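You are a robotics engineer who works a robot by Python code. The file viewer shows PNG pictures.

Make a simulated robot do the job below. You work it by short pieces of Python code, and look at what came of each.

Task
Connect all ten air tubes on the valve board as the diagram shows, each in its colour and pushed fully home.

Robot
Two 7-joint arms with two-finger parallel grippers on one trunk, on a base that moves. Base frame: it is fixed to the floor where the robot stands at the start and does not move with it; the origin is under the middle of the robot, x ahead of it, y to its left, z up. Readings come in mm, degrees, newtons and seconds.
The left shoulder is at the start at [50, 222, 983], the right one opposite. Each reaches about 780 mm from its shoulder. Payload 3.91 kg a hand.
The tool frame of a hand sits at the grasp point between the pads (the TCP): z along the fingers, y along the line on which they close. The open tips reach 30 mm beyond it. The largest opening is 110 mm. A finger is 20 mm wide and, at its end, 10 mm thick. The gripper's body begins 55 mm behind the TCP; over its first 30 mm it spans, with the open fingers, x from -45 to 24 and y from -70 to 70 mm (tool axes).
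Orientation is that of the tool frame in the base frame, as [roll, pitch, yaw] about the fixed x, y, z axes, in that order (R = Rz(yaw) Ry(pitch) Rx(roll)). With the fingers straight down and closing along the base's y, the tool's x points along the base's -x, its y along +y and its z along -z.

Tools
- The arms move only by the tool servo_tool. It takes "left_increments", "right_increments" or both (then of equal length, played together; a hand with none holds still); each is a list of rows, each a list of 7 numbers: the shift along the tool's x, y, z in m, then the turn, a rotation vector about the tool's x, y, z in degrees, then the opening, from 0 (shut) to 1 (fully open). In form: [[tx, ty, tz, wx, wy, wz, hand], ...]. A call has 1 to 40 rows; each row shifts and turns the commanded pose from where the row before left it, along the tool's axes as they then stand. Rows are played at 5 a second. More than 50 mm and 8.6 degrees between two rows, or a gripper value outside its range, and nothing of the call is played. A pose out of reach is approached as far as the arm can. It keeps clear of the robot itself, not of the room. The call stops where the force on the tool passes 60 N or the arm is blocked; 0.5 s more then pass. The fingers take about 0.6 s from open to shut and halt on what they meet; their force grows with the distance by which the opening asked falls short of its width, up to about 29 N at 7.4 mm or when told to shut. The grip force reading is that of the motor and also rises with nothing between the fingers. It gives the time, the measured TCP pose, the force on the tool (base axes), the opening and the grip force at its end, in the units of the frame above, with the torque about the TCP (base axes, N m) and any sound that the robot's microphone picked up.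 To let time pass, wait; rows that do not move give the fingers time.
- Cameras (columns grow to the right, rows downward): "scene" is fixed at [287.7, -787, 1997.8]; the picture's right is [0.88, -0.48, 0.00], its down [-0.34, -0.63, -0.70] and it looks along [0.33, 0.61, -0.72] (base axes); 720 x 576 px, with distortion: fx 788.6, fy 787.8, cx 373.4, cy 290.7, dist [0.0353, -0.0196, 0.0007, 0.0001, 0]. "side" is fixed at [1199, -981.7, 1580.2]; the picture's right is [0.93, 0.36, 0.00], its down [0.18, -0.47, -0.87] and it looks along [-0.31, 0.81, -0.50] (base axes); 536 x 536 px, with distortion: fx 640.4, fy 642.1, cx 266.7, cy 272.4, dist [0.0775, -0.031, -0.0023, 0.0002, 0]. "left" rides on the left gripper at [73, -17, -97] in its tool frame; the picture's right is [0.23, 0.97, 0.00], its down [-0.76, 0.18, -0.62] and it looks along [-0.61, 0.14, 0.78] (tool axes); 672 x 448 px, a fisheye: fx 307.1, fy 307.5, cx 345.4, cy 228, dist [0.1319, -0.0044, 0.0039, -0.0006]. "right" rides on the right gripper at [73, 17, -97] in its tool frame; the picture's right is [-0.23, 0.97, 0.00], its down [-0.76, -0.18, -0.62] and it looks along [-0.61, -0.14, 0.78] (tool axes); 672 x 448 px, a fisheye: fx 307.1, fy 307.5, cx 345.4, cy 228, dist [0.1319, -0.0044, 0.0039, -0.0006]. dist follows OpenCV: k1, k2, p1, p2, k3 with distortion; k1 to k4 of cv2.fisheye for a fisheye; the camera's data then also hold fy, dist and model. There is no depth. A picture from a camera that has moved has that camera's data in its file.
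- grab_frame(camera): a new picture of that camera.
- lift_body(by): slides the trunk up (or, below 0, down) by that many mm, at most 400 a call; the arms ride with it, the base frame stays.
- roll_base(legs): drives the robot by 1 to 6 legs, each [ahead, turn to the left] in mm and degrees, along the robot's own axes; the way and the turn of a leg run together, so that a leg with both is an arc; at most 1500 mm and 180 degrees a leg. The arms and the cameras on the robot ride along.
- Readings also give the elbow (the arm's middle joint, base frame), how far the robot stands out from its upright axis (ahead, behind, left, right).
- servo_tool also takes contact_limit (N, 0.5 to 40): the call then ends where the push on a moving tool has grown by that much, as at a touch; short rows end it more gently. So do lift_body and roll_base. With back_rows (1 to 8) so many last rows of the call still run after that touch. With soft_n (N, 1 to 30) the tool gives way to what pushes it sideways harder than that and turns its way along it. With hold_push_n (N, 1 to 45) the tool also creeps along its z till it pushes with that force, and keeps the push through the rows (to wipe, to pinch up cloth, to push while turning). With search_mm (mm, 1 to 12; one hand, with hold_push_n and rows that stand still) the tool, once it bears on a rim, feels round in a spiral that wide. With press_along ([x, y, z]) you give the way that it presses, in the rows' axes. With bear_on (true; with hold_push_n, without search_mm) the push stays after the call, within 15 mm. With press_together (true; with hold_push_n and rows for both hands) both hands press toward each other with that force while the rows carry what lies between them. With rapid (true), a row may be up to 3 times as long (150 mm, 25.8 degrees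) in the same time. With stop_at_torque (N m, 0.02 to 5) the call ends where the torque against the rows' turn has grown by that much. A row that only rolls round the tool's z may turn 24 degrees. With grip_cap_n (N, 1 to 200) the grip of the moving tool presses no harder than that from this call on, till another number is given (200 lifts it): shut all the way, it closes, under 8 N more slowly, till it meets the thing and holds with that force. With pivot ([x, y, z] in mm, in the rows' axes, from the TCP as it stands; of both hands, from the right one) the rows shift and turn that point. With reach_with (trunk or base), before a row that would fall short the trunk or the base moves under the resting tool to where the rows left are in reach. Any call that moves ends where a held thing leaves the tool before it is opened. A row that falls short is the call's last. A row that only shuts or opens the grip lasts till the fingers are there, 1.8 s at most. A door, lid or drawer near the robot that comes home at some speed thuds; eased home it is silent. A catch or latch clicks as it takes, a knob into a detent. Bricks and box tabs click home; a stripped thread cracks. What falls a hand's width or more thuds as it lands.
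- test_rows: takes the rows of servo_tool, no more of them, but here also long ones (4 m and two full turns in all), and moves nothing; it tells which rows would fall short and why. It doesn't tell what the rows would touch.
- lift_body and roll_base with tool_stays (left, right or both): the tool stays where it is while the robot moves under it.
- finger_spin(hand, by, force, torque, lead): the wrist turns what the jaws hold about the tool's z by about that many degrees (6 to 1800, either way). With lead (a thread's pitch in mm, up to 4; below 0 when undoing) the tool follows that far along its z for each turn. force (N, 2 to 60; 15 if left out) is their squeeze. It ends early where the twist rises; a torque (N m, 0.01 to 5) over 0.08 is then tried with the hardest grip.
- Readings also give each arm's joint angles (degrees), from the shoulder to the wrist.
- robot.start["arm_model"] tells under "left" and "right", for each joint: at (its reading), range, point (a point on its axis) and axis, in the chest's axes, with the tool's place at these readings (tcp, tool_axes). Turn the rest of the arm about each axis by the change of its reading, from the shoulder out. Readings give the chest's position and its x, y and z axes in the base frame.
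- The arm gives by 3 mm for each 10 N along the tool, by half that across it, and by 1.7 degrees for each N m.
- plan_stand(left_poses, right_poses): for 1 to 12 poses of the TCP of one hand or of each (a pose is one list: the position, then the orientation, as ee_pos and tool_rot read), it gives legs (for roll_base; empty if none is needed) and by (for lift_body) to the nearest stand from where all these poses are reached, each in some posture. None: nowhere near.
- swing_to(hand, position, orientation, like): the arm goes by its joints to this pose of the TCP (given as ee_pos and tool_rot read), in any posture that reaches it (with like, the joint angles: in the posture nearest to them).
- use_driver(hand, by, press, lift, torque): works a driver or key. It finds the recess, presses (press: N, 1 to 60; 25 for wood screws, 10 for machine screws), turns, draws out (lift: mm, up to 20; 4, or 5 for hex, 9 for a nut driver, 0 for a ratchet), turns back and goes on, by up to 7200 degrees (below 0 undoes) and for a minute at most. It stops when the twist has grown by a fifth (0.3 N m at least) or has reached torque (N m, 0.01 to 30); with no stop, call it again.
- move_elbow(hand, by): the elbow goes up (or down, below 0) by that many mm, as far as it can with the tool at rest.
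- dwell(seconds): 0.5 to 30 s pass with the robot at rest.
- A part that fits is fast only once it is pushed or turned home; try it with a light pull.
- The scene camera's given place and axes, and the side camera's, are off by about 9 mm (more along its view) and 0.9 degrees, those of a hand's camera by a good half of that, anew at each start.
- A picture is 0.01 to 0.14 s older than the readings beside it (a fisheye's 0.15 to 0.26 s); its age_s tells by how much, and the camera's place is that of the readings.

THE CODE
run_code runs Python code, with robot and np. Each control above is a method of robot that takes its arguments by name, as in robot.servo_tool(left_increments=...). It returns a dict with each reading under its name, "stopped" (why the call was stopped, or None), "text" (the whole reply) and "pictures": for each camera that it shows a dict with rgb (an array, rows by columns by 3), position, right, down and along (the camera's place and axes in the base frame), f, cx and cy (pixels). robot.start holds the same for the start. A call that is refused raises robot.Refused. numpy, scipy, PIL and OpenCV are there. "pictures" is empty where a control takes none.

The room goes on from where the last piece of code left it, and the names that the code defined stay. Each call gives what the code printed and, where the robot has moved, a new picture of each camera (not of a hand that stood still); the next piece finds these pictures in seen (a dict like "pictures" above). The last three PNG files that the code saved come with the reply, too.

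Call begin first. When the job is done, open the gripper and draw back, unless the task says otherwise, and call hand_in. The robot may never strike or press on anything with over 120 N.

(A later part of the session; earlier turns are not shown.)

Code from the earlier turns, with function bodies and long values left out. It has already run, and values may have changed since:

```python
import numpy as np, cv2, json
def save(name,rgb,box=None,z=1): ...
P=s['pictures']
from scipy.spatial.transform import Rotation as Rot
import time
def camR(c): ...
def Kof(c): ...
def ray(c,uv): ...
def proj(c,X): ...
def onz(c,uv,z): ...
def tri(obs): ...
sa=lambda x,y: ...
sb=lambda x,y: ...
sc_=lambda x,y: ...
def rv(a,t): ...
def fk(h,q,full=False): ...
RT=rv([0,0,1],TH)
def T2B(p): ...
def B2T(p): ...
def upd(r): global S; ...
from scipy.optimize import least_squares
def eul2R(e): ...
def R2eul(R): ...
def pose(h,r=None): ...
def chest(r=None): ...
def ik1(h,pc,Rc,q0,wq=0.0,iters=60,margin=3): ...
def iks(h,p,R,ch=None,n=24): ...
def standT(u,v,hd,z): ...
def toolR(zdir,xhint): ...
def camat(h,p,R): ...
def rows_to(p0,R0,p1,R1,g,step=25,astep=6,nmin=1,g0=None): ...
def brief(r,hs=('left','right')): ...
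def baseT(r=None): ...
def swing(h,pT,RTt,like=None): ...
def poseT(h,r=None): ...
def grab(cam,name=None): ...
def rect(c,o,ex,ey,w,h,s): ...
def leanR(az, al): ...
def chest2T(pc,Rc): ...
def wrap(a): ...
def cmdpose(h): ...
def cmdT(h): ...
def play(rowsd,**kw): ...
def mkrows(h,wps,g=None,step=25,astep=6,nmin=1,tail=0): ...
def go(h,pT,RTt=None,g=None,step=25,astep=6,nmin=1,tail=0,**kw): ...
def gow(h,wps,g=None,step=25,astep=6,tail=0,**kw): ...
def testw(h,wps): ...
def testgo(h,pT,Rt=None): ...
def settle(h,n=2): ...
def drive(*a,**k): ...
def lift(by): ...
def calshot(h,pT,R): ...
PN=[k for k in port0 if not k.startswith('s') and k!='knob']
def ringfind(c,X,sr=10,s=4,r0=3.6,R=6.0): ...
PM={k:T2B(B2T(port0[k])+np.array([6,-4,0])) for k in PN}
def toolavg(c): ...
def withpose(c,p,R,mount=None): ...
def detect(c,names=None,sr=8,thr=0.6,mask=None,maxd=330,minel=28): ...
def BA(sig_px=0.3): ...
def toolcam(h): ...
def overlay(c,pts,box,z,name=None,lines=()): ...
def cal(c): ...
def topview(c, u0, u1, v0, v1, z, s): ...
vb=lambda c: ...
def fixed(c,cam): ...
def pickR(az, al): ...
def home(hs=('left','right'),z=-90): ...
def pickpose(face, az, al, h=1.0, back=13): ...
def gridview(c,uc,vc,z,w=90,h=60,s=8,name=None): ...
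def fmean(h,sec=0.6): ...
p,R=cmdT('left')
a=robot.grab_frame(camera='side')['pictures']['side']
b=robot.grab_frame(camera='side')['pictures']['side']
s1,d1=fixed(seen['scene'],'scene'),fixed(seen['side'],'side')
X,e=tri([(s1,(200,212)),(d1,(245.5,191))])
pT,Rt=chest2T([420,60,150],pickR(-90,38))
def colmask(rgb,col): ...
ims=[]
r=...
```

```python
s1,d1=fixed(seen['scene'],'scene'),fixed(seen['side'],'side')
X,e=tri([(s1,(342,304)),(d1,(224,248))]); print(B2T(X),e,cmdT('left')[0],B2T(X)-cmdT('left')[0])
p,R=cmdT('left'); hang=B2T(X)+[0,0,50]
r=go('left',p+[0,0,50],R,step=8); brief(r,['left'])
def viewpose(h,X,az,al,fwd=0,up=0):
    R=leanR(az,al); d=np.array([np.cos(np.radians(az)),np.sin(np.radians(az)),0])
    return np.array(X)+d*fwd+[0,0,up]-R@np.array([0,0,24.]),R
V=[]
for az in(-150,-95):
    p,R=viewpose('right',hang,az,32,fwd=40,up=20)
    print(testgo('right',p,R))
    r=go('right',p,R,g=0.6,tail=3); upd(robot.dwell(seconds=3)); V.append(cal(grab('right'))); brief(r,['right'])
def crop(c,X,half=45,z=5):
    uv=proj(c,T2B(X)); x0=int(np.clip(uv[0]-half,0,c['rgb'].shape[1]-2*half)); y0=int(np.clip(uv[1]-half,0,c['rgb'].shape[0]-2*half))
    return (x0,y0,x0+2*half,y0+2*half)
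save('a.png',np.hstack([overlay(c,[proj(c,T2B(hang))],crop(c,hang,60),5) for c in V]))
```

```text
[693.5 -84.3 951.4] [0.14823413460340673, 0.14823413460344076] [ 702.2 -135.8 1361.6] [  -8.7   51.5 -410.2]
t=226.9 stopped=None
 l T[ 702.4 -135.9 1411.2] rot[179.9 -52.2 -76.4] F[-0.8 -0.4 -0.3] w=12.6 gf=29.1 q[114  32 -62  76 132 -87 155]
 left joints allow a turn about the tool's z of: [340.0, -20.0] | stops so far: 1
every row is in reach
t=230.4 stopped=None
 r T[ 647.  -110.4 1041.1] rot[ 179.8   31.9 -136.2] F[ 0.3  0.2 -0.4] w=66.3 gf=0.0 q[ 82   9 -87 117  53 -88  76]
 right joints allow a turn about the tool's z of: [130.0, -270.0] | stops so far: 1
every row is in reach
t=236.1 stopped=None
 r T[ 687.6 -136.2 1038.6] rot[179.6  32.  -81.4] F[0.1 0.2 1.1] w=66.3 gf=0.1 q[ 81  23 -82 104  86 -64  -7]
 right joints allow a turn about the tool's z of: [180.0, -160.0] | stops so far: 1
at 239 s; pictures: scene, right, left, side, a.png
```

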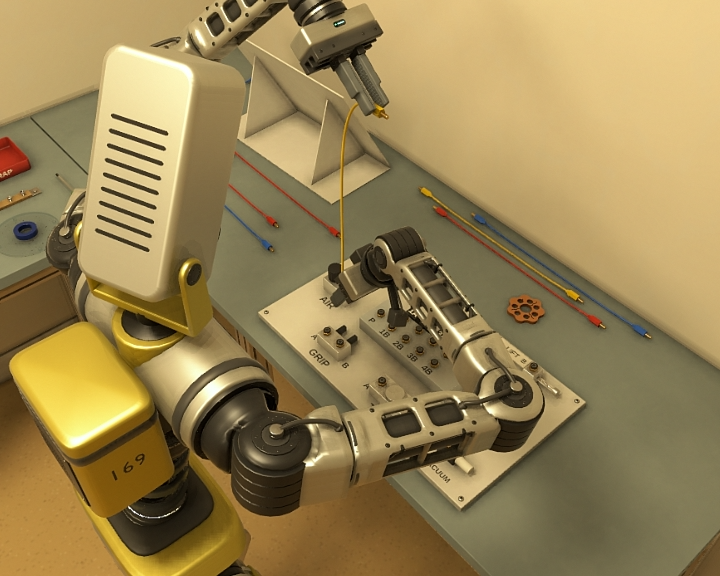

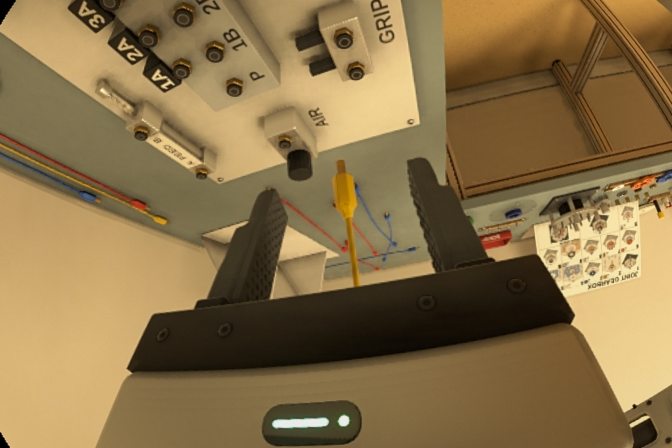

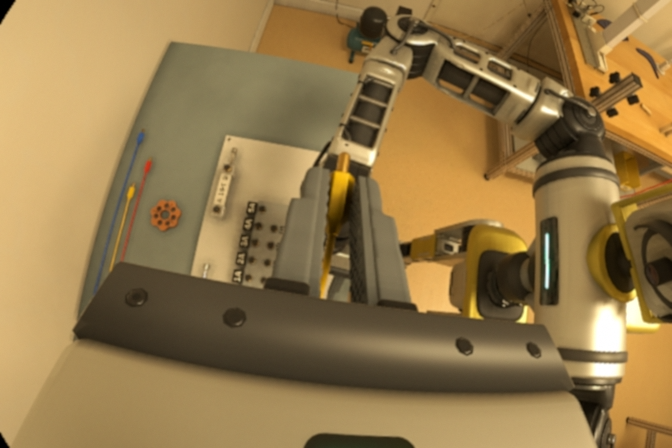

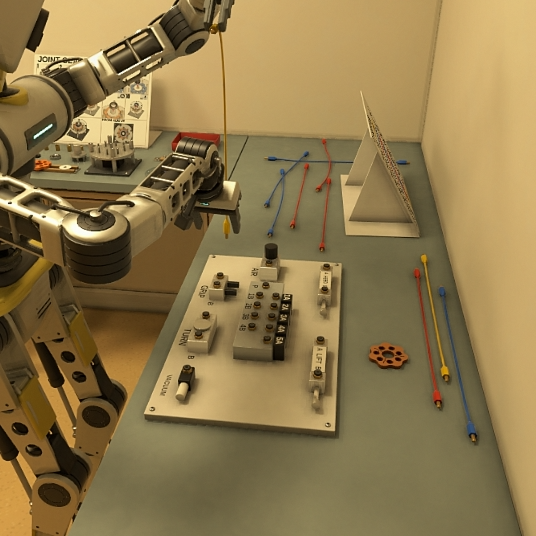

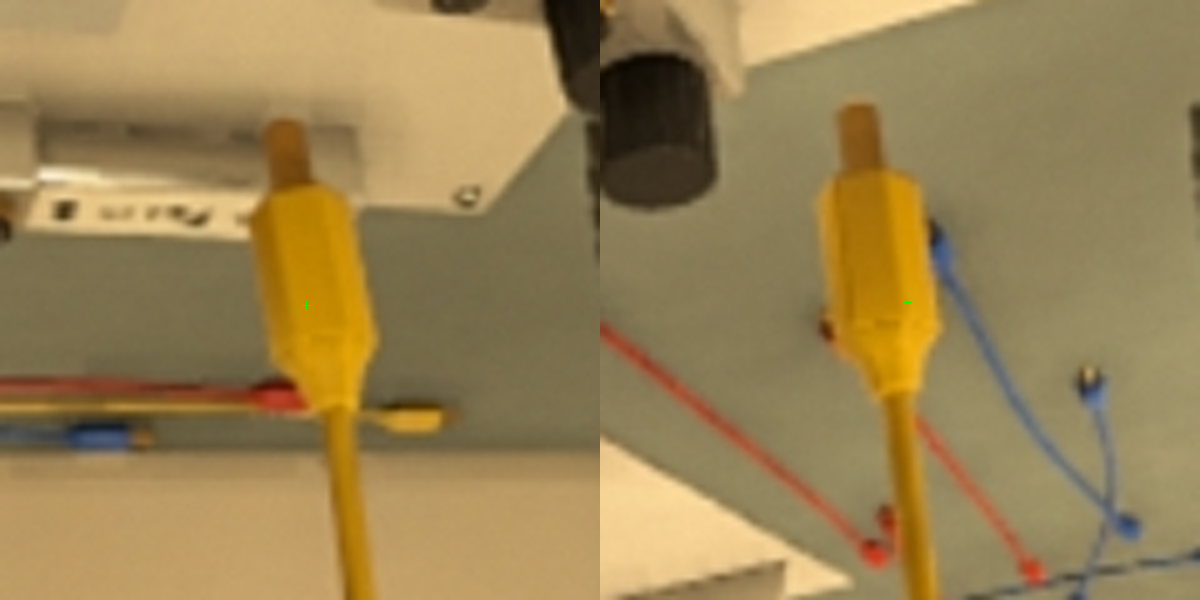

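```python
from scipy.optimize import minimize
def softmask(rgb,col):
    f=rgb.astype(np.float32)+6; R_,G_,B_=f[...,0],f[...,1],f[...,2]
    if col=='red': v=((R_-G_)/(R_+G_)-0.28)/0.22
    elif col=='blue': v=((B_-R_)/(B_+R_)+0.10)/0.28
    elif col=='yellow': v=np.minimum(((G_-B_)/(G_+B_)-0.45)/0.25,(0.30-(R_-G_)/(R_+G_))/0.08)
    elif col=='brass': v=((R_-B_)/(R_+B_)-0.40)/0.18
    return np.clip(v,0,1)
def basis(a,hint=(1,0,0)):
    a=np.array(a,float); a/=np.linalg.norm(a); e1=np.array(hint,float)-a*(a@np.array(hint,float))
    if np.linalg.norm(e1)<0.2: e1=np.array([0,1.,0])-a*a[1]
    e1/=np.linalg.norm(e1); return a,e1,np.cross(a,e1)
def plugparts(F,a,roll,hint=(1,0,0),hose=12):
    a,e1,e2=basis(a,hint)
    def ring(s,r,n,ph=0):
        t=ph+np.arange(n)*2*np.pi/n; return F+s*a+r*(np.cos(t)[:,None]*e1+np.sin(t)[:,None]*e2)
    return dict(sleeve=np.vstack([ring(0,7,6,roll),ring(-24,7,6,roll)]),cone=np.vstack([ring(-24,6,12),ring(-31,3,12)]),hose=np.vstack([ring(-31,2,8),ring(-31-hose,2,8)]),
                stem=np.vstack([ring(0,3,12),ring(11.5,3,12),ring(12,2.5,12)]))
def rend(c,parts,box,ss=4):
    im=np.zeros(((box[3]-box[1])*ss,(box[2]-box[0])*ss),np.uint8)
    for Pt in parts:
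        uv=((proj(c,T2Bn(Pt))+0.5-box[:2])*ss-0.5)
        cv2.fillConvexPoly(im,np.round(cv2.convexHull(uv.astype(np.float32))*16).astype(np.int32),255,cv2.LINE_8,4)
    im=cv2.resize(im,None,fx=1/ss,fy=1/ss,interpolation=cv2.INTER_AREA).astype(np.float32)/255
    return cv2.GaussianBlur(im,(0,0),0.7)
def T2Bn(X): return np.asarray(X)@RT.T
def findplug(c,col,F,a,sr=45):
    # coarse: shift of the model outline in the picture
    pp=plugparts(np.array(F,float),a,0); uv=proj(c,T2Bn(np.vstack([pp['sleeve'],pp['hose']])))
    lo=np.floor(uv.min(0)-8).astype(int); hi=np.ceil(uv.max(0)+8).astype(int)
    t=rend(c,[pp['sleeve'],pp['cone'],pp['hose']],np.r_[lo,hi]); t=2*t-1*(t<0.3)*0.7
    sm=cv2.copyMakeBorder(softmask(c['rgb'],col),200,200,200,200,cv2.BORDER_CONSTANT,value=0)
    sub=sm[lo[1]+200-sr:hi[1]+200+sr,lo[0]+200-sr:hi[0]+200+sr]
    sc=cv2.matchTemplate(sub,t.astype(np.float32),cv2.TM_CCORR); j,i=np.unravel_index(sc.argmax(),sc.shape)
    return proj(c,T2B(F))+[i-sr,j-sr],sc.max()/np.maximum(t,0).sum()
def fitplug(cs,col,F,a,roll=0,coarse=True,z=None,sa=8,show='a.png'):
    F=np.array(F,float); a=np.array(a,float); a/=np.linalg.norm(a)
    if coarse:
        ob=[(c,findplug(c,col,F,a)[0]) for c in cs]
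        F=B2T(tri(ob)[0]) if z is None else B2T(onz(ob[0][0],ob[0][1],z))
    a0,e1,e2=basis(a); D=[]
    for c in cs:
        pp=plugparts(F,a,0); uv=proj(c,T2Bn(np.vstack(list(pp.values()))))
        box=np.r_[np.floor(uv.min(0)-8),np.ceil(uv.max(0)+8)].astype(int); box=np.clip(box,0,[671,447,672,448]) if c['model']=='fisheye' else box
        D.append((c,box,softmask(c['rgb'],col)[box[1]:box[3],box[0]:box[2]]))
    def un(x):
        aa=a0+np.radians(x[3])*e1+np.radians(x[4])*e2; aa/=np.linalg.norm(aa); return F+x[:3]-(aa-a0)*(-14),aa
    def res(x):
        Fx,aa=un(x); pp=plugparts(Fx,aa,np.radians(x[5])); out=[]
        for c,box,sm in D:
            m=rend(c,[pp['sleeve'],pp['cone'],pp['hose']],box,6); st=rend(c,[pp['stem']],box,2) if col=='yellow' else 0
            w=cv2.dilate((m>0.1).astype(np.uint8),np.ones((3,3),np.uint8),iterations=3) if 0 else 1
            d=(m-sm)*(1-np.clip((st-m)*2,0,1)); out.append(d.ravel())
        out.append(np.array([x[3]/sa,x[4]/sa])*0.5)
        if z is not None: out.append(np.array([(Fx[2]-z)*5,aa[2]*300]))
        return np.concatenate(out)
    def jac(x):
        st=np.array([.25,.25,.25,1,1,5]); return np.stack([(res(x+np.eye(6)[i]*st[i])-res(x-np.eye(6)[i]*st[i]))/(2*st[i]) for i in range(6)],1)
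    best=None
    for r0 in ([roll] if z is not None else [10,40]):
        so=least_squares(res,np.r_[0,0,0,0,0,r0].astype(float),jac=jac,max_nfev=15,x_scale=[1,1,1,3,3,15])
        if best is None or so.cost<best.cost: best=so
    Fx,aa=un(best.x)
    if show: showplug(cs,Fx,aa,best.x[5],show)
    return Fx,aa,best.x[5]%60,best.cost
def showplug(cs,F,a,roll,name,extra=(),half=45,z=5):
    pp=plugparts(np.array(F,float),a,np.radians(roll)); ims=[]
    for c in cs:
        L=[]
        for Pt in pp.values():
            hl=cv2.convexHull(proj(c,T2Bn(Pt)).astype(np.float32))[:,0]; L.append(np.vstack([hl,hl[:1]]))
        ims.append(overlay(c,[proj(c,T2B(e)) for e in extra],crop(c,np.array(F)-10*np.array(a),half),z,lines=L))
    save(name,np.hstack(ims))
t0=time.time(); F,a,roll,cost=fitplug(V,'yellow',hang+[0,0,-12],[0,0,-1]); print(F,np.round(a,3).tolist(),roll,cost,time.time()-t0)
```

```text
[697.1 -81.7 982.9] [-0.015, -0.02, -1.0] 40.880661074511266 114.28743853334839 0.9461014270782471
at 239 s; pictures: a.png
```

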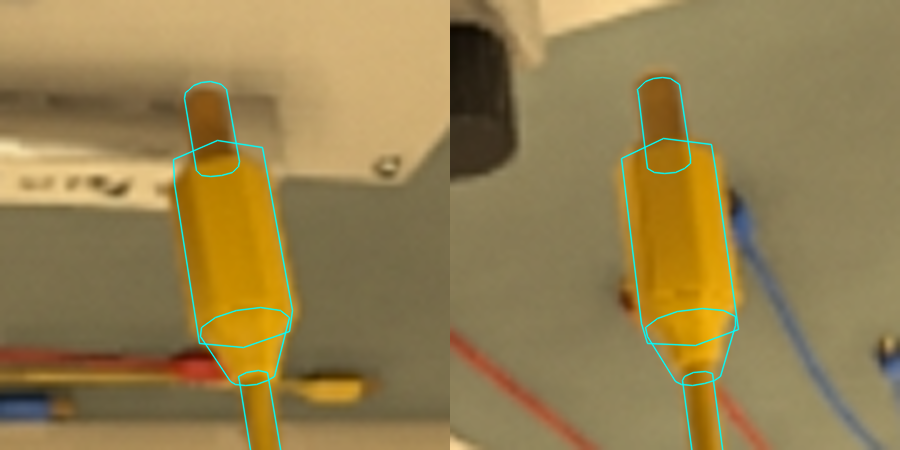

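```python
AL=35.0
def airpose(F,az,al=AL,fwd=0):
    R=leanR(az,al); t=np.radians(al); Ft=np.array([4,0,30.])+5*np.array([np.sin(t),0,np.cos(t)])
    d=np.array([np.cos(np.radians(az)),np.sin(np.radians(az)),0])
    return np.array(F)+d*fwd-R@Ft,R
p0,R=airpose(F,-120,fwd=35); p1,R=airpose(F,-120)
r=gow('right',[(p0,R),(p1,R)],g=0.32,step=10,tail=3); brief(r,['right'])
upd(robot.dwell(seconds=1)); c=cal(grab('right')); 
F2,a2,roll,cost=fitplug(V+[c],'yellow',F,a,coarse=False); print(F2,np.round(a2,3).tolist(),roll,cost)
print('in tool',c['Ra'].T@(T2B(F2)-c['pa']),np.round(c['Ra'].T@T2B(a2),3).tolist())
```

```text
t=241.6 stopped=None
 r T[ 689.9  -93.9 1012.5] rot[-179.9   35.  -106.2] F[-0.2 -0.9  0.3] w=35.6 gf=0.2 q[ 78  15 -87 107  60 -63  34]
 right joints allow a turn about the tool's z of: [180.0, -360.0] | stops so far: 1
[698.3 -80.6 982.4] [0.011, 0.01, -1.0] 6.59098440517052 281.660701886567
in tool [ 4.  -0.4 34.1] [0.561, -0.004, 0.828]
at 243 s; pictures: scene, right, side, a.png
```

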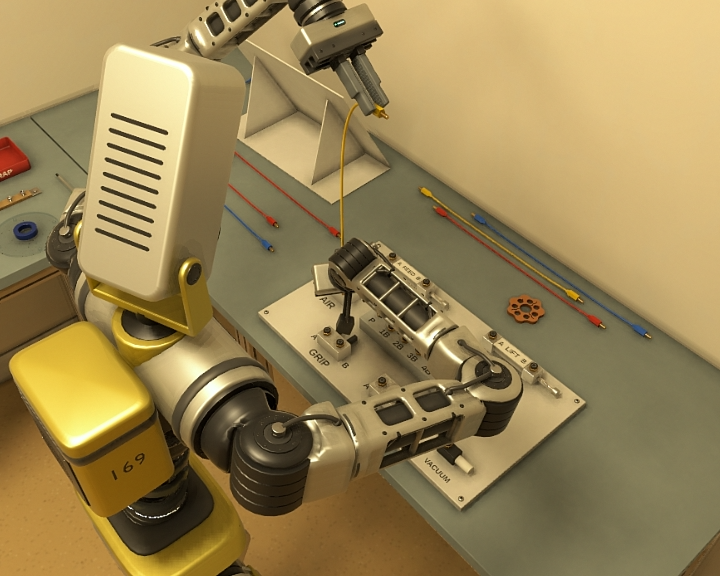

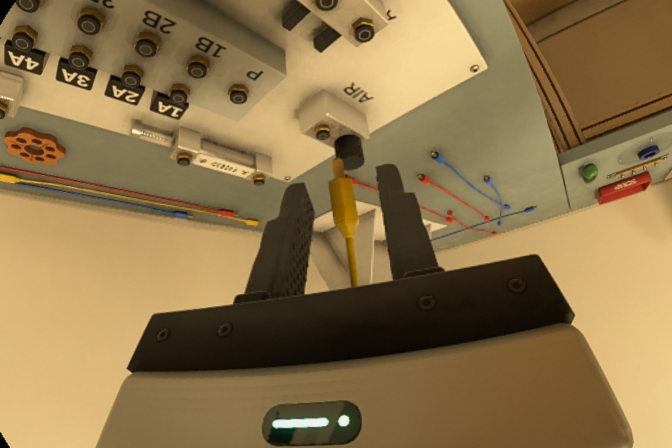

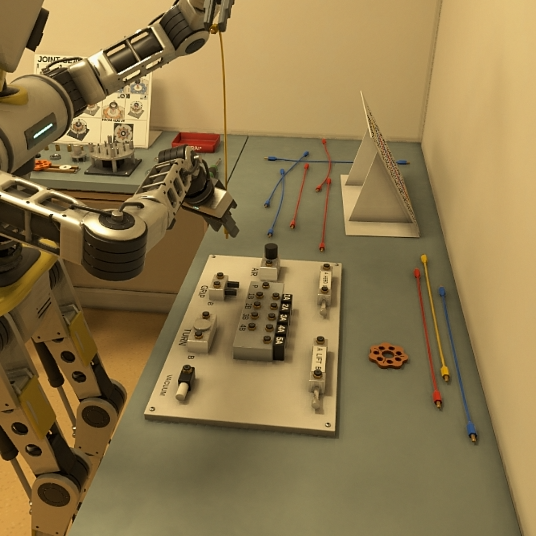

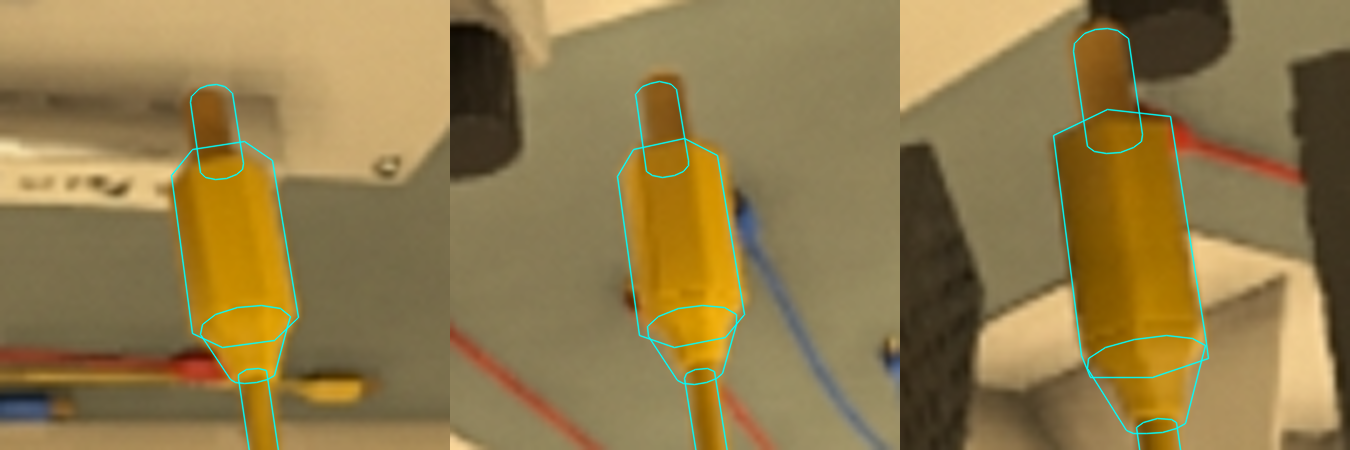

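```python
p,R=cmdT('right')
r=go('right',p,R,g=0.0,tail=6); brief(r,['right'])
cown=cal(grab('right'))
Ft=np.array([5.5,0,34.1]); at=np.array([np.sin(np.radians(35)),0,np.cos(np.radians(35))])
pl,Rl=cmdT('left')
# right plug to face the left camera side-on: right leans toward the robot, left looks from the left
pr,Rr=airpose([760,-200,1060],-165)
pl2=np.array([740,-90,1130.]); Rl2=pickR(-90,38)
for al,off in ((38,[0,70,110]),(25,[0,110,70])):
    Rl2=pickR(-80,al); pl2=np.array([760,-200,1060.])+off
    cc=withpose(dict(P['left'],cam='left'),T2B(pl2),RT@Rl2); print(proj(cc,T2B([760,-200,1060.])),B2T(cc['position'])-[760,-200,1060.],testgo('left',pl2,Rl2))
```

```text
t=244.6 stopped=None
 r T[ 689.8  -94.1 1012.4] rot[-179.9   35.  -106.2] F[ 0.4 -0.3 -0.2] w=10.9 gf=29.2 q[ 78  16 -87 107  60 -63  34]
 right joints allow a turn about the tool's z of: [180.0, -360.0] | stops so far: 1
[343.1 179.2] [  9.5 101.5 232.1] every row is in reach
[359.3 148.9] [  4.9 167.8 182.3] every row is in reach
at 245 s; pictures: scene, right, side
```

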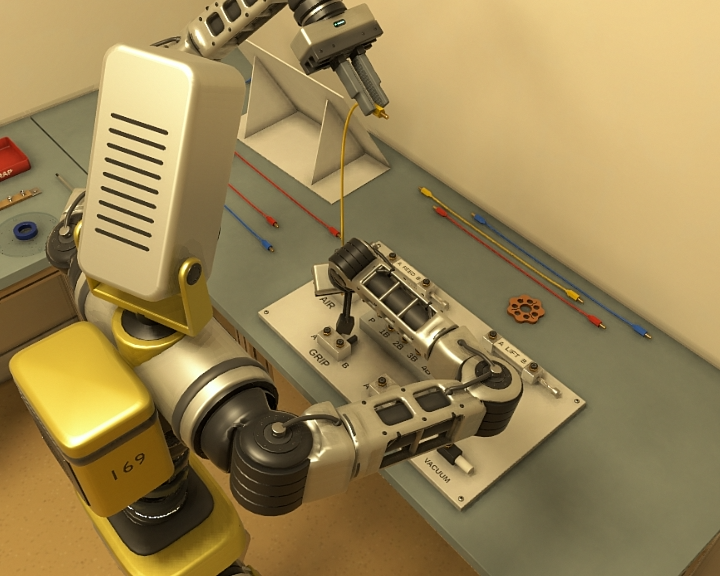

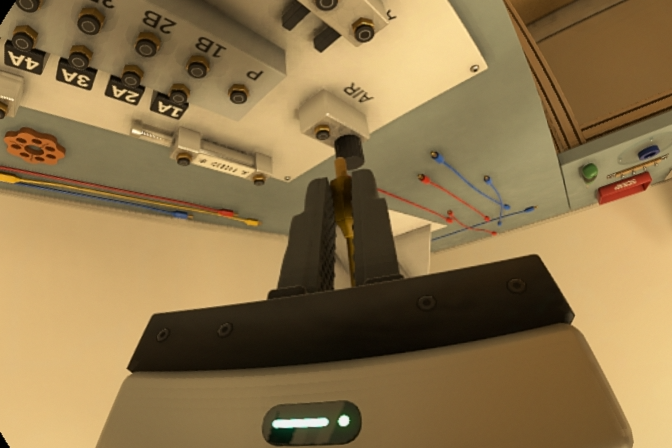

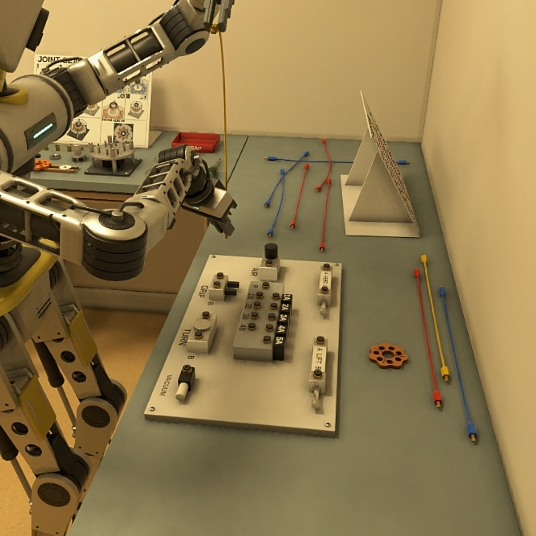

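```python
HOLD={}
t=np.radians(38); at38=np.array([np.sin(t),0,np.cos(t)]); up38=np.array([np.cos(t),0,-np.sin(t)])
HOLD['left']=dict(F=np.array([-10,0,30.])+5.4*up38+15*at38,a=at38)
HOLD['right']=dict(F=Ft.copy(),a=at.copy())
def plugpose(h,Fw,az):
    H=HOLD[h]; al=np.degrees(np.arctan2(H['a'][0],H['a'][2])); R=leanR(az,al)
    v=R@H['a']; ax=np.cross(v,[0,0,-1.]); 
    if np.linalg.norm(ax)>1e-6: R=rv(ax,np.arcsin(np.linalg.norm(ax)))@R
    return np.array(Fw,float)-R@H['F'],R
def go2(tl,tr,step=20,astep=5,tail=0,**kw):
    n=max(len(mkrows('left',[tl],None,step,astep)),len(mkrows('right',[tr],None,step,astep)))
    d={'left':mkrows('left',[tl],None,step,astep,n,tail),'right':mkrows('right',[tr],None,step,astep,n,tail)}
    return play(d,**kw)
tr=plugpose('right',[760,-255,1010],-135)
r=go2((np.array([720,-80,1230.]),pickR(-60,60)),tr); brief(r)
tl=plugpose('left',[760,-115,1010],135)
print(testgo('left',*tl))
```

```text
t=247.1 stopped=None
 l T[ 721.8  -78.3 1229.1] rot[179.8 -30.  -46.1] F[-0.   0.8  0.2] w=12.6 gf=29.0 q[ 140   44 -118  106  129  -61  172]
 r T[ 750.8 -265.4 1039. ] rot[ 179.7   34.9 -121. ] F[ 0.2 -0.4 -0.8] w=10.9 gf=29.4 q[ 79  43 -80 114  69 -64  27]
 left joints allow a turn about the tool's z of: [350.0, -20.0] | right joints allow a turn about the tool's z of: [150.0, -210.0] | stops so far: 1
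every row is in reach
at 247 s; pictures: scene, right, left, side
```

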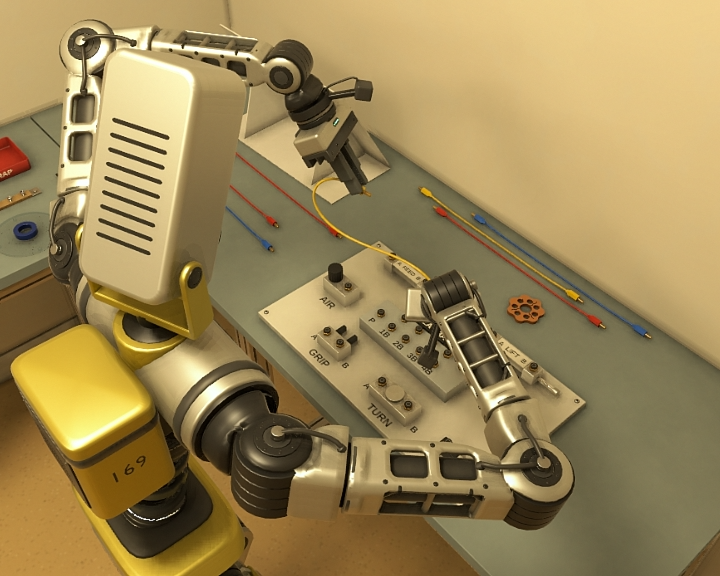

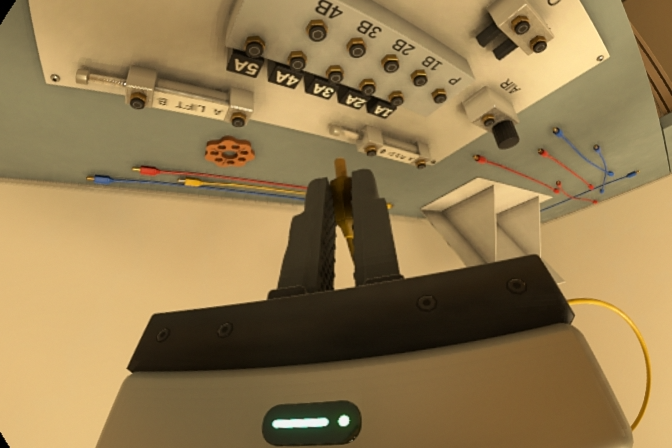

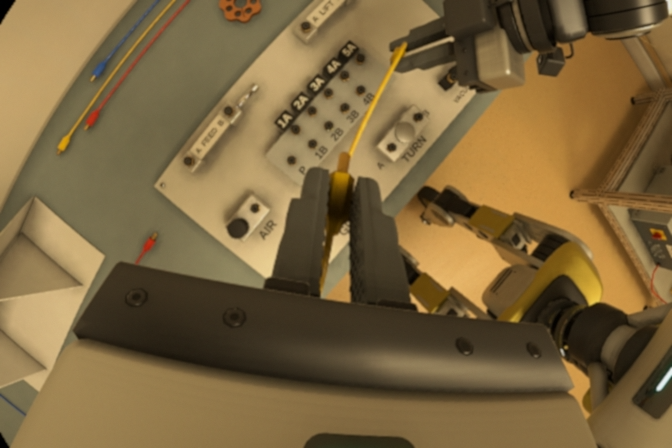

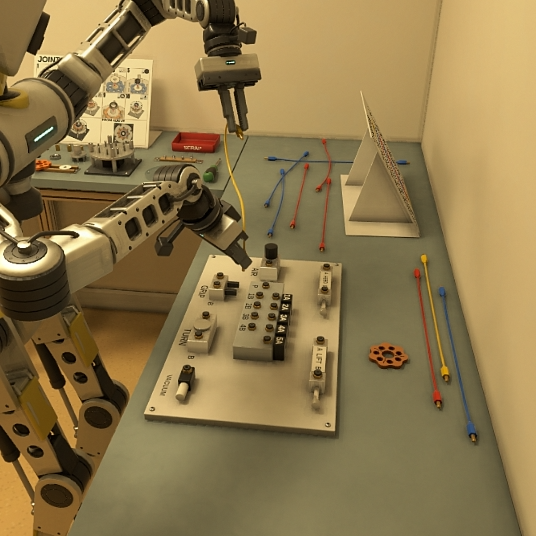

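```python
up=plugpose('left',[740,-90,1170],135)
print(testw('left',[up,tl]))
r=gow('left',[up,tl],step=15,astep=5,tail=3); brief(r)
upd(robot.dwell(seconds=2))
cl,cr=cal(grab('left')),cal(grab('right'))
def heldW(h,c):
    return B2T(c['pa']+c['Ra']@HOLD[h]['F']),B2T(c['Ra']@HOLD[h]['a'])
FL,aL=heldW('left',cl); FRr,aR=heldW('right',cr)
showplug([cl,cr],FL,aL,0,'a.png',half=35,z=8); showplug([cr,cl],FRr,aR,0,'b.png',half=35,z=8)
```

```text
every row is in reach
t=257.4 stopped=None
 l T[ 744.6  -98.8 1041.4] rot[-179.5   37.8  149.2] F[0.1 0.1 0.2] w=12.6 gf=29.5 q[ 108   47 -115  119   73  -41   37]
 r T[ 750.7 -265.3 1038.8] rot[ 179.7   34.9 -121. ] F[-0.1  0.9 -0.5] w=10.9 gf=28.9 q[ 79  43 -80 114  69 -64  27]
 left joints allow a turn about the tool's z of: [220.0, -140.0] | stops so far: 1
at 260 s; pictures: scene, left, side, a.png, b.png
```

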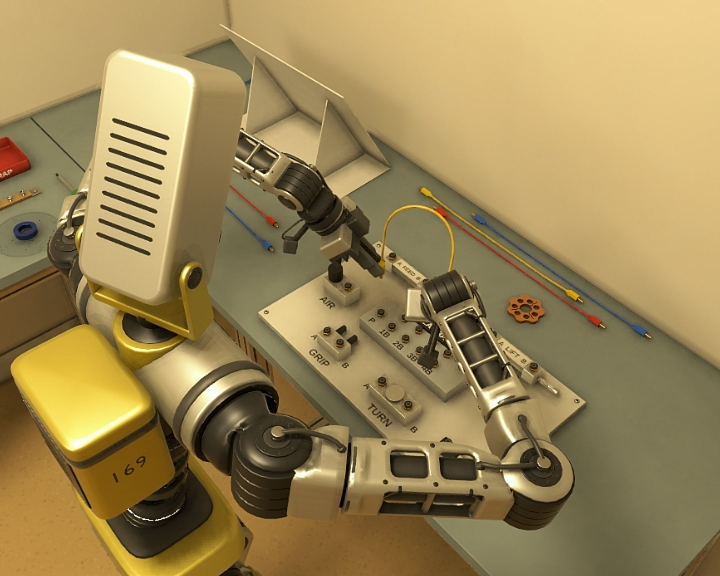

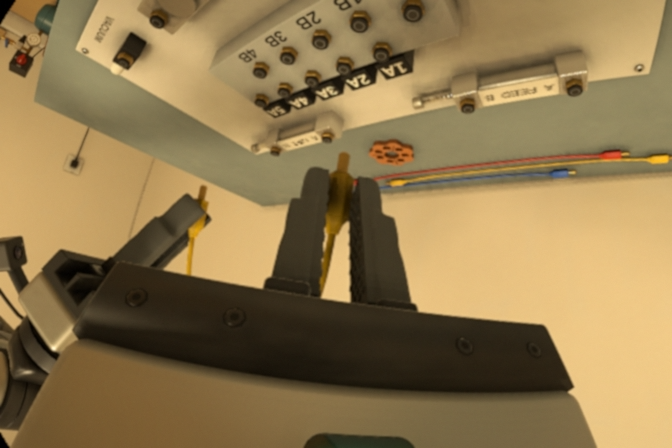

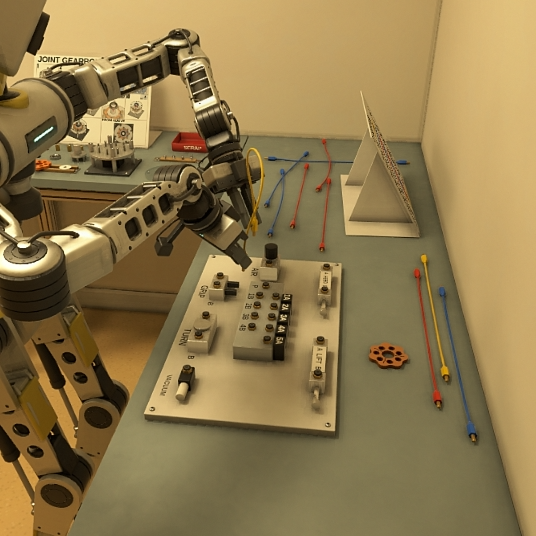

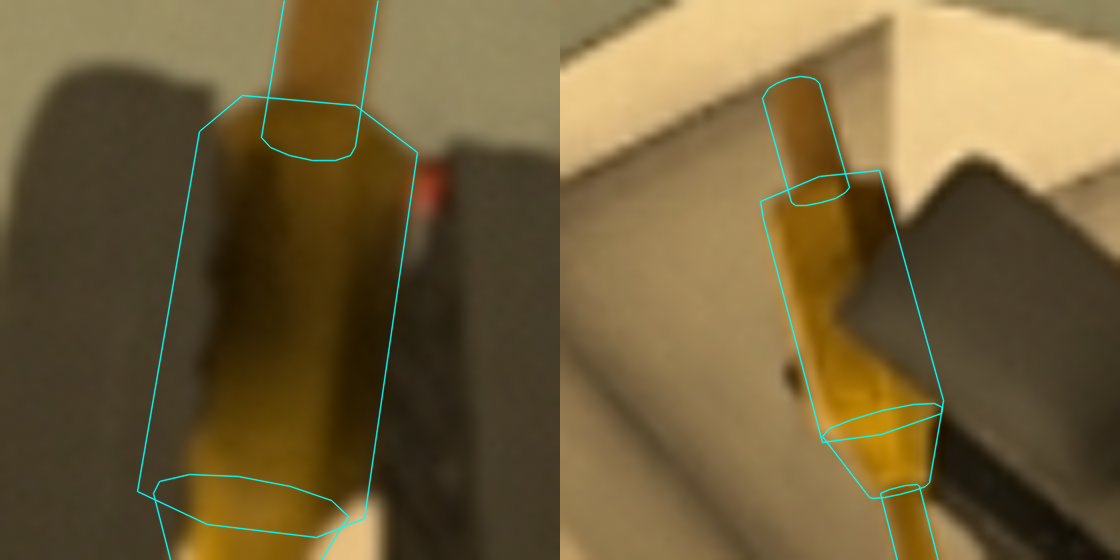

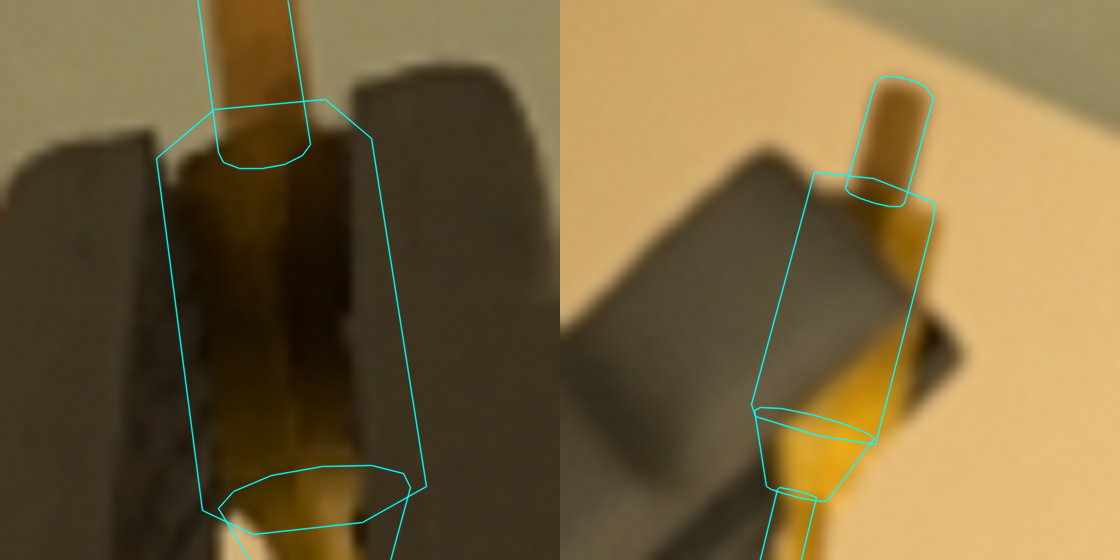

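```python
PT={k:B2T(PM[k]) for k in PN}
TUBES=[('P','AIR','yellow'),('1A','LIFTA','blue'),('1B','LIFTB','red'),('2A','GRIPA','blue'),('2B','GRIPB','red'),('3A','FEEDA','blue'),('3B','FEEDB','red'),('4A','TURNA','blue'),('4B','TURNB','red'),('5A','VAC','yellow')]
def arch(A,B,L=394,n=40):
    A=A+[0,0,31]; B=B+[0,0,31]; w=B-A; w[2]=0; d=np.linalg.norm(w); w/=d
    s=(np.arange(n)+.5)/n
    def curve(k):
        th=np.pi*s+k*np.sin(2*np.pi*s); return np.cumsum(np.sin(th))*L/n,np.cumsum(np.cos(th))*L/n
    from scipy.optimize import brentq
    k=brentq(lambda k:curve(k)[0][-1]-d,-1.5,1.0); x,z=curve(k)
    return A+x[:,None]*w+np.c_[0*z,0*z,z+(B[2]-A[2])*s]
ARCH=[arch(PT[a],PT[b]) for a,b,_ in TUBES]
print([round(a[:,2].max()) for a in ARCH])
BOX=[((-10,-25,-55),(10,25,30)),((-45,-70,-90),(24,70,-55)),((-50,-45,-235),(40,45,-90)),((24,-35,-150),(98,35,-80))]
def pen(X,p,R):
    q=(X-p)@R; out=np.zeros(len(X))
    for lo,hi in BOX: out=np.maximum(out,np.minimum(q-np.array(lo),np.array(hi)-q).min(1)+4)
    return out
AZ=np.arange(70,291,10)
def inspose(port,az,al=36):
    R=leanR(az,al); return PT[port]-R@np.array([5,0,34.]),R
C={}
for k in PN:
    for az in AZ:
        p,R=inspose(k,az); d=np.array([np.cos(np.radians(az)),np.sin(np.radians(az)),0]); row=[]
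        for A in ARCH:
            v=np.maximum.reduce([pen(A,p+o,R) for o in([0,0,0],[0,0,25],-R[:,2]*70+[0,0,10],-R[:,2]*140+[0,0,10])]); row.append(v.max()+v.sum()/20)
        C[k,az]=np.array(row)
def allowed(k,partner,second):
    w=PT[k]-PT[partner]; aw=np.degrees(np.arctan2(w[1],w[0])); out=[]
    for az in AZ:
        if k=='AIR' and az<130: continue
        if second and abs(wrap(az-aw))>100: continue
        out.append(az)
    return out
def tubecost(i,done):
    a,b,_=TUBES[i]; best=None; m=np.array([(done>>j)&1 for j in range(10)])
    for f,s_ in((a,b),(b,a)):
        c1=min((C[f,z]@m+0.02*abs(z-180),z) for z in allowed(f,s_,0)); c2=min((C[s_,z]@m+0.02*abs(z-180),z) for z in allowed(s_,f,1))
        if best is None or c1[0]+c2[0]<best[0]: best=(c1[0]+c2[0],(f,int(c1[1]),round(c1[0])),(s_,int(c2[1]),round(c2[0])))
    return best
from functools import lru_cache
@lru_cache(None)
def dp(done):
    if done==1023: return 0,()
    o=[]
    for i in range(10):
        if not done>>i&1:
            t=tubecost(i,done); c,seq=dp(done|1<<i); o.append((t[0]+c,(t[1:],)+seq))
    return min(o)
for d0_ in(0,1,512):
    c,seq=dp(d0_); print(d0_,round(c)); [print('   ',s_) for s_ in seq]
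```

```text
[1072, 1058, 1018, 1056, 1066, 1033, 1055, 1064, 1068, 1057]
0 5
    (('FEEDA', 180, 0), ('3A', 180, 0))
    (('LIFTA', 180, 0), ('1A', 180, 0))
    (('P', 180, 0), ('AIR', 180, 0))
    (('2A', 200, 0), ('GRIPA', 180, 0))
    (('LIFTB', 180, 0), ('1B', 200, 0))
    (('2B', 180, 0), ('GRIPB', 180, 0))
    (('FEEDB', 290, 2), ('3B', 180, 0))
    (('4A', 210, 1), ('TURNA', 180, 0))
    (('4B', 220, 1), ('TURNB', 180, 0))
    (('5A', 220, 1), ('VAC', 180, 0))
1 7
    (('LIFTA', 180, 0), ('1A', 210, 1))
    (('3A', 180, 0), ('FEEDA', 140, 1))
    (('2A', 200, 0), ('GRIPA', 180, 0))
    (('LIFTB', 180, 0), ('1B', 200, 0))
    (('2B', 180, 0), ('GRIPB', 180, 0))
    (('FEEDB', 290, 2), ('3B', 180, 0))
    (('4A', 210, 1), ('TURNA', 180, 0))
    (('4B', 220, 1), ('TURNB', 180, 0))
    (('5A', 220, 1), ('VAC', 180, 0))
512 21
    (('4B', 180, 0), ('TURNB', 180, 0))
    (('4A', 100, 2), ('TURNA', 180, 0))
    (('3A', 130, 1), ('FEEDA', 160, 0))
    (('FEEDB', 270, 2), ('3B', 130, 1))
    (('2B', 150, 1), ('GRIPB', 180, 0))
    (('2A', 110, 8), ('GRIPA', 180, 0))
    (('1A', 100, 2), ('LIFTA', 240, 1))
    (('1B', 90, 2), ('LIFTB', 200, 0))
    (('P', 110, 1), ('AIR', 170, 0))
at 260 s; pictures: none, as the robot has not moved
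```

```python
from scipy.ndimage import gaussian_filter1d
def patch(c,F,a,s0=-60,s1=24,tw=12,k=8):
    v=B2T(c['position'])-F; v/=np.linalg.norm(v); e=np.cross(a,v); e/=np.linalg.norm(e)
    im=rect(c,T2B(F+s1*a-tw*e),T2B(e),T2B(-a),2*tw+1/k,s1-s0+1/k,k)
    return im,e,v,(lambda s:int(round((s1-s)*k))),k,tw
def lab(im):
    f=np.log(im.astype(np.float32)+12); return np.dstack([f.mean(2)*0.6,(f[...,0]-f[...,1])*1.2,(f[...,1]-f[...,2])*1.2])
def peak(y,i):
    if 0<i<len(y)-1: return i+0.5*(y[i-1]-y[i+1])/(y[i-1]-2*y[i]+y[i+1]-1e-12)
    return i
def pairfind(L,r0,r1,rad,k,tw,sr):
    pr=L[r0:r1].mean(0); g=np.linalg.norm(gaussian_filter1d(pr,1.5,axis=0,order=1),axis=1)
    n=int(round(rad*k)); sc=np.zeros(len(g)); sc[n:-n]=np.sqrt(g[:-2*n]*g[2*n:])
    c0=tw*k; lo,hi=int(c0-sr*k),int(c0+sr*k); i=lo+int(np.argmax(sc[lo:hi+1]))
    e=[]
    for j in(i-n,i+n):
        a_,b_=max(j-6,0),j+7; e.append(peak(g,a_+int(np.argmax(g[a_:b_]))))
    return (np.mean(e)-c0)/k,(e[1]-e[0])/k,sc[i]
def stemmeas(c,F,a,sr=3,hose=True):
    im,e,v,row,k,tw=patch(c,F,a); L=lab(im); cot=abs(a@v)/np.sqrt(1-(a@v)**2)
    t1,w,q=pairfind(L,row(10.5),row(7*cot*(a@v<0)+2),2.9,k,tw,sr)
    j=int(round((tw+t1)*k)); pr=L[:,j-k:j+k+1].mean(1); g=np.linalg.norm(gaussian_filter1d(pr,1.5,axis=0,order=1),axis=1)
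    se=12+2.4*cot; lo,hi=row(se+sr),row(se-sr); i=peak(g,lo+int(np.argmax(g[lo:hi+1]))); ds=24-i/k-se
    o=dict(t=t1,w=w,q=q,ds=ds,e=e,v=v,im=im,se=se)
    if hose: o['th'],o['wh'],o['qh']=pairfind(L,row(-32.5-3*cot),row(-37-3*cot),2.0,k,tw,sr+2); o['sh']=-34.7-3*cot
    return o
def inhand(h,cown,coth,it=3,name=None,verbose=True):
    H=HOLD[h]; ims=[]
    for n in range(it):
        A=[];b=[]; ims=[]; inf=[]
        for c in [cown]+list(coth):
            ref=c.get('ref',{}).get(h,cown) if c is not cown else cown
            Rw=RT.T@ref['Ra']; F,a=heldW(h,ref); m=stemmeas(c,F,a,sr=3.5 if n==0 else 1.5,hose=c is not cown)
            pn=np.cross(Rw[:,1],a)   # change of axis per unit pitch
            D=np.linalg.norm(B2T(c['position'])-F); sg=0.15 if c is cown else 0.5
            A.append(np.r_[m['e']@Rw,7*m['e']@pn]/sg); b.append(m['t']/sg)
            f=np.cross(m['v'],m['e']); f*=np.sign(f@a); sg2=0.35 if c is cown else 1.0
            A.append(np.r_[f@Rw,12*f@pn]/sg2); b.append(m['ds']*(f@a)/sg2)
            if 'th' in m:
                A.append(np.r_[0,0,0,(m['sh']-7)*m['e']@pn]/0.4); b.append((m['th']-m['t'])/0.4)
            inf.append([round(float(m[k_]),2) for k_ in('t','w','ds','th','wh') if k_ in m])
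            im=m['im'].copy(); k=8
            for tt in(-3,3): cv2.line(im,(int((12+m['t']+tt)*k),int(14*k)),(int((12+m['t']+tt)*k),int(20*k)),(0,255,255),1)
            y=int((24-m['se']-m['ds'])*k); cv2.line(im,(80,y),(112,y),(0,255,255),1)
            if 'th' in m:
                for tt in(-2,2): cv2.line(im,(int((12+m['th']+tt)*k),int((22-m['sh'])*k)),(int((12+m['th']+tt)*k),int((26-m['sh'])*k)),(0,255,255),1)
            ims.append(im[40:540])
        A.append([0,0,0,1/0.15]); b.append(0); A.append([0,1/1.0,0,0]); b.append(-H['F'][1]/1.0)
        x=np.linalg.lstsq(np.array(A),np.array(b),rcond=None)[0]
        H['F']=H['F']+x[:3]; H['a']=rv([0,1,0],x[3])@H['a']
    if verbose: print(h,'F',np.round(H['F'],2).tolist(),'alpha %.1f'%np.degrees(np.arctan2(H['a'][0],H['a'][2])),inf)
    return np.hstack(ims)
i1=inhand('left',cl,[cr]); i2=inhand('right',cr,[cl]); save('a.png',np.hstack([i1,i2]))
```

```text
left F [4.12, 0.21, 38.27] alpha 38.4 [[0.02, 4.81, -0.12], [0.15, 4.82, 1.27, 0.07, 2.02]]
right F [4.78, 0.51, 33.88] alpha 36.2 [[0.02, 5.03, 0.12], [0.08, 4.16, -0.82, 0.11, 3.98]]
at 260 s; pictures: a.png
```

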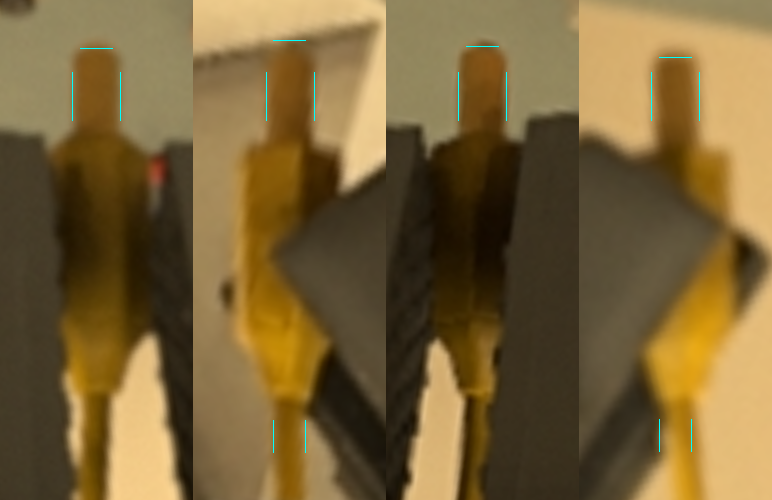

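```python
MC={}
m=np.zeros((448,672),np.uint8); cv2.fillPoly(m,[np.array([(0,448),(120,345),(150,308),(270,288),(286,210),(305,175),(330,172),(330,155),(348,155),(352,165),(376,166),(392,200),(402,272),(545,250),(580,255),(640,448)])],1); MC['right']=m
m=np.zeros((448,672),np.uint8); cv2.fillPoly(m,[np.array([(0,448),(70,330),(115,258),(262,275),(286,196),(305,163),(335,163),(336,150),(353,150),(355,172),(382,174),(402,216),(418,302),(548,320),(620,448)])],1); MC['left']=m
USED=set()
def locate(c,free=None,minel=17,mask=None,verbose=True):
    # correct the tool pose of a hand picture by the free port rings seen in it
    h=c['cam']; names=[k for k in PN if k not in USED]; p0,R0=c['pa'],c['Ra']; cc=c; x=np.zeros(6); D={}
    for sr in(3.0,1.5):
        D=detect(cc,names,sr=sr,thr=0.55,mask=MC[h] if mask is None else mask,maxd=330,minel=minel) if names else {}
        if not D: break
        ks=list(D); X=np.array([PM[k] for k in ks]); U=np.array([D[k][0] for k in ks])
        mk=lambda x:withpose(c,p0+x[:3],Rot.from_rotvec(np.radians(x[3:])).as_matrix()@R0)
        so=least_squares(lambda x:np.r_[((proj(mk(x),X)-U)/0.15).ravel(),x/np.array([.6,.6,.6,.1,.1,.1])],np.zeros(6),loss='soft_l1',f_scale=2)
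        x=so.x; cc=mk(x)
    cc=dict(cc); cc['pa']=p0+x[:3]; cc['Ra']=Rot.from_rotvec(np.radians(x[3:])).as_matrix()@R0; cc['det']=D
    if verbose: print(' locate',np.round(np.r_[B2T(x[:3]),x[3:]],2).tolist(),{k:round(float(np.linalg.norm(proj(cc,PM[k])-D[k][0])),1) for k in D})
    return cc
def showport(c,port,name,F=None,a=None,half=40,z=7):
    t=np.linspace(0,2*np.pi,25); X=PT[port]; L=[proj(c,T2Bn(X+np.c_[3.6*np.cos(t),3.6*np.sin(t),0*t]))]
    if F is not None:
        hl=cv2.convexHull(proj(c,T2Bn(plugparts(F,a,0)['stem'])).astype(np.float32))[:,0]; L.append(np.vstack([hl,hl[:1]]))
    im=overlay(c,[],crop(c,X+[0,0,8],half),z,lines=L)[::-1,::-1]
    if name: save(name,im)
    return im
def hover(h,port,az,gap=8,n=2,name='a.png'):
    tgt=PT[port]+[0,0,12+gap]
    for i in range(n):
        c=locate(cal(grab(h))); F,a=heldW(h,c); m=stemmeas(c,F,a,hose=False)
        err=tgt-F; print(' err',np.round(err,2).tolist(),'axis',np.round(a,3).tolist(),'stem t %.2f ds %.2f w %.1f'%(m['t'],m['ds'],m['w']))
        if np.linalg.norm(err[:2])<0.25 or i==n-1: break
        p,R=cmdT(h); r=go(h,p+err,R,tail=3)
    showport(c,port,name,F,a); return c,F,a
tr=plugpose('right',PT['P']+[0,0,90],215); tl=plugpose('left',[810,70,1090],150)
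r=go2(tl,tr); 
p,R=plugpose('right',PT['P']+[0,0,20],215); r=go('right',p,R,step=10,tail=3); brief(r)
c,F,a=hover('right','P',215,n=3)
```

```text
t=264.5 stopped=None
 l T[ 793.5   80.6 1122.7] rot[-179.8   38.3  164. ] F[-0.4 -0.4 -0.3] w=12.6 gf=28.8 q[ 118   69 -112  108   94  -53   10]
 r T[ 767.  -102.5  922.4] rot[ 179.7   36.3 -131.1] F[-0.   1.1 -0.2] w=10.9 gf=29.2 q[ 69  10 -91  89  41 -61  53]
 right joints allow a turn about the tool's z of: [160.0, -280.0] | stops so far: 1
 locate [-0.6, -0.09, 0.78, -0.03, 0.04, 0.03] {'AIR': 0.1, '1B': 0.1, '2B': 0.0, '3B': 0.1, '1A': 0.1, '2A': 0.2, '3A': 0.0, '4A': 0.1}
 err [2.23, 0.11, 1.53] axis [-0.002, 0.004, -1.0] stem t 0.01 ds 1.68 w 5.0
 locate [-0.08, -0.82, 0.72, 0.03, 0.06, 0.02] {'AIR': 0.3, 'P': 0.2, '1B': 0.1, '2B': 0.1, '3B': 0.1, '1A': 0.1, '2A': 0.1, '3A': 0.0, '4A': 0.1}
 err [-0.89, -0.01, -0.37] axis [-0.002, 0.005, -1.0] stem t 0.01 ds 0.07 w 5.0
 locate [0.01, -0.6, 0.6, -0.03, 0.02, -0.0] {'P': 0.0, '1B': 0.1, '2B': 0.0, '3B': 0.1, '1A': 0.0, '2A': 0.1, '3A': 0.1, '4A': 0.1}
 err [-0.89, -0.08, -0.18] axis [-0.002, 0.003, -1.0] stem t 0.02 ds 0.07 w 5.0
at 266 s; pictures: scene, right, left, side, a.png
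```

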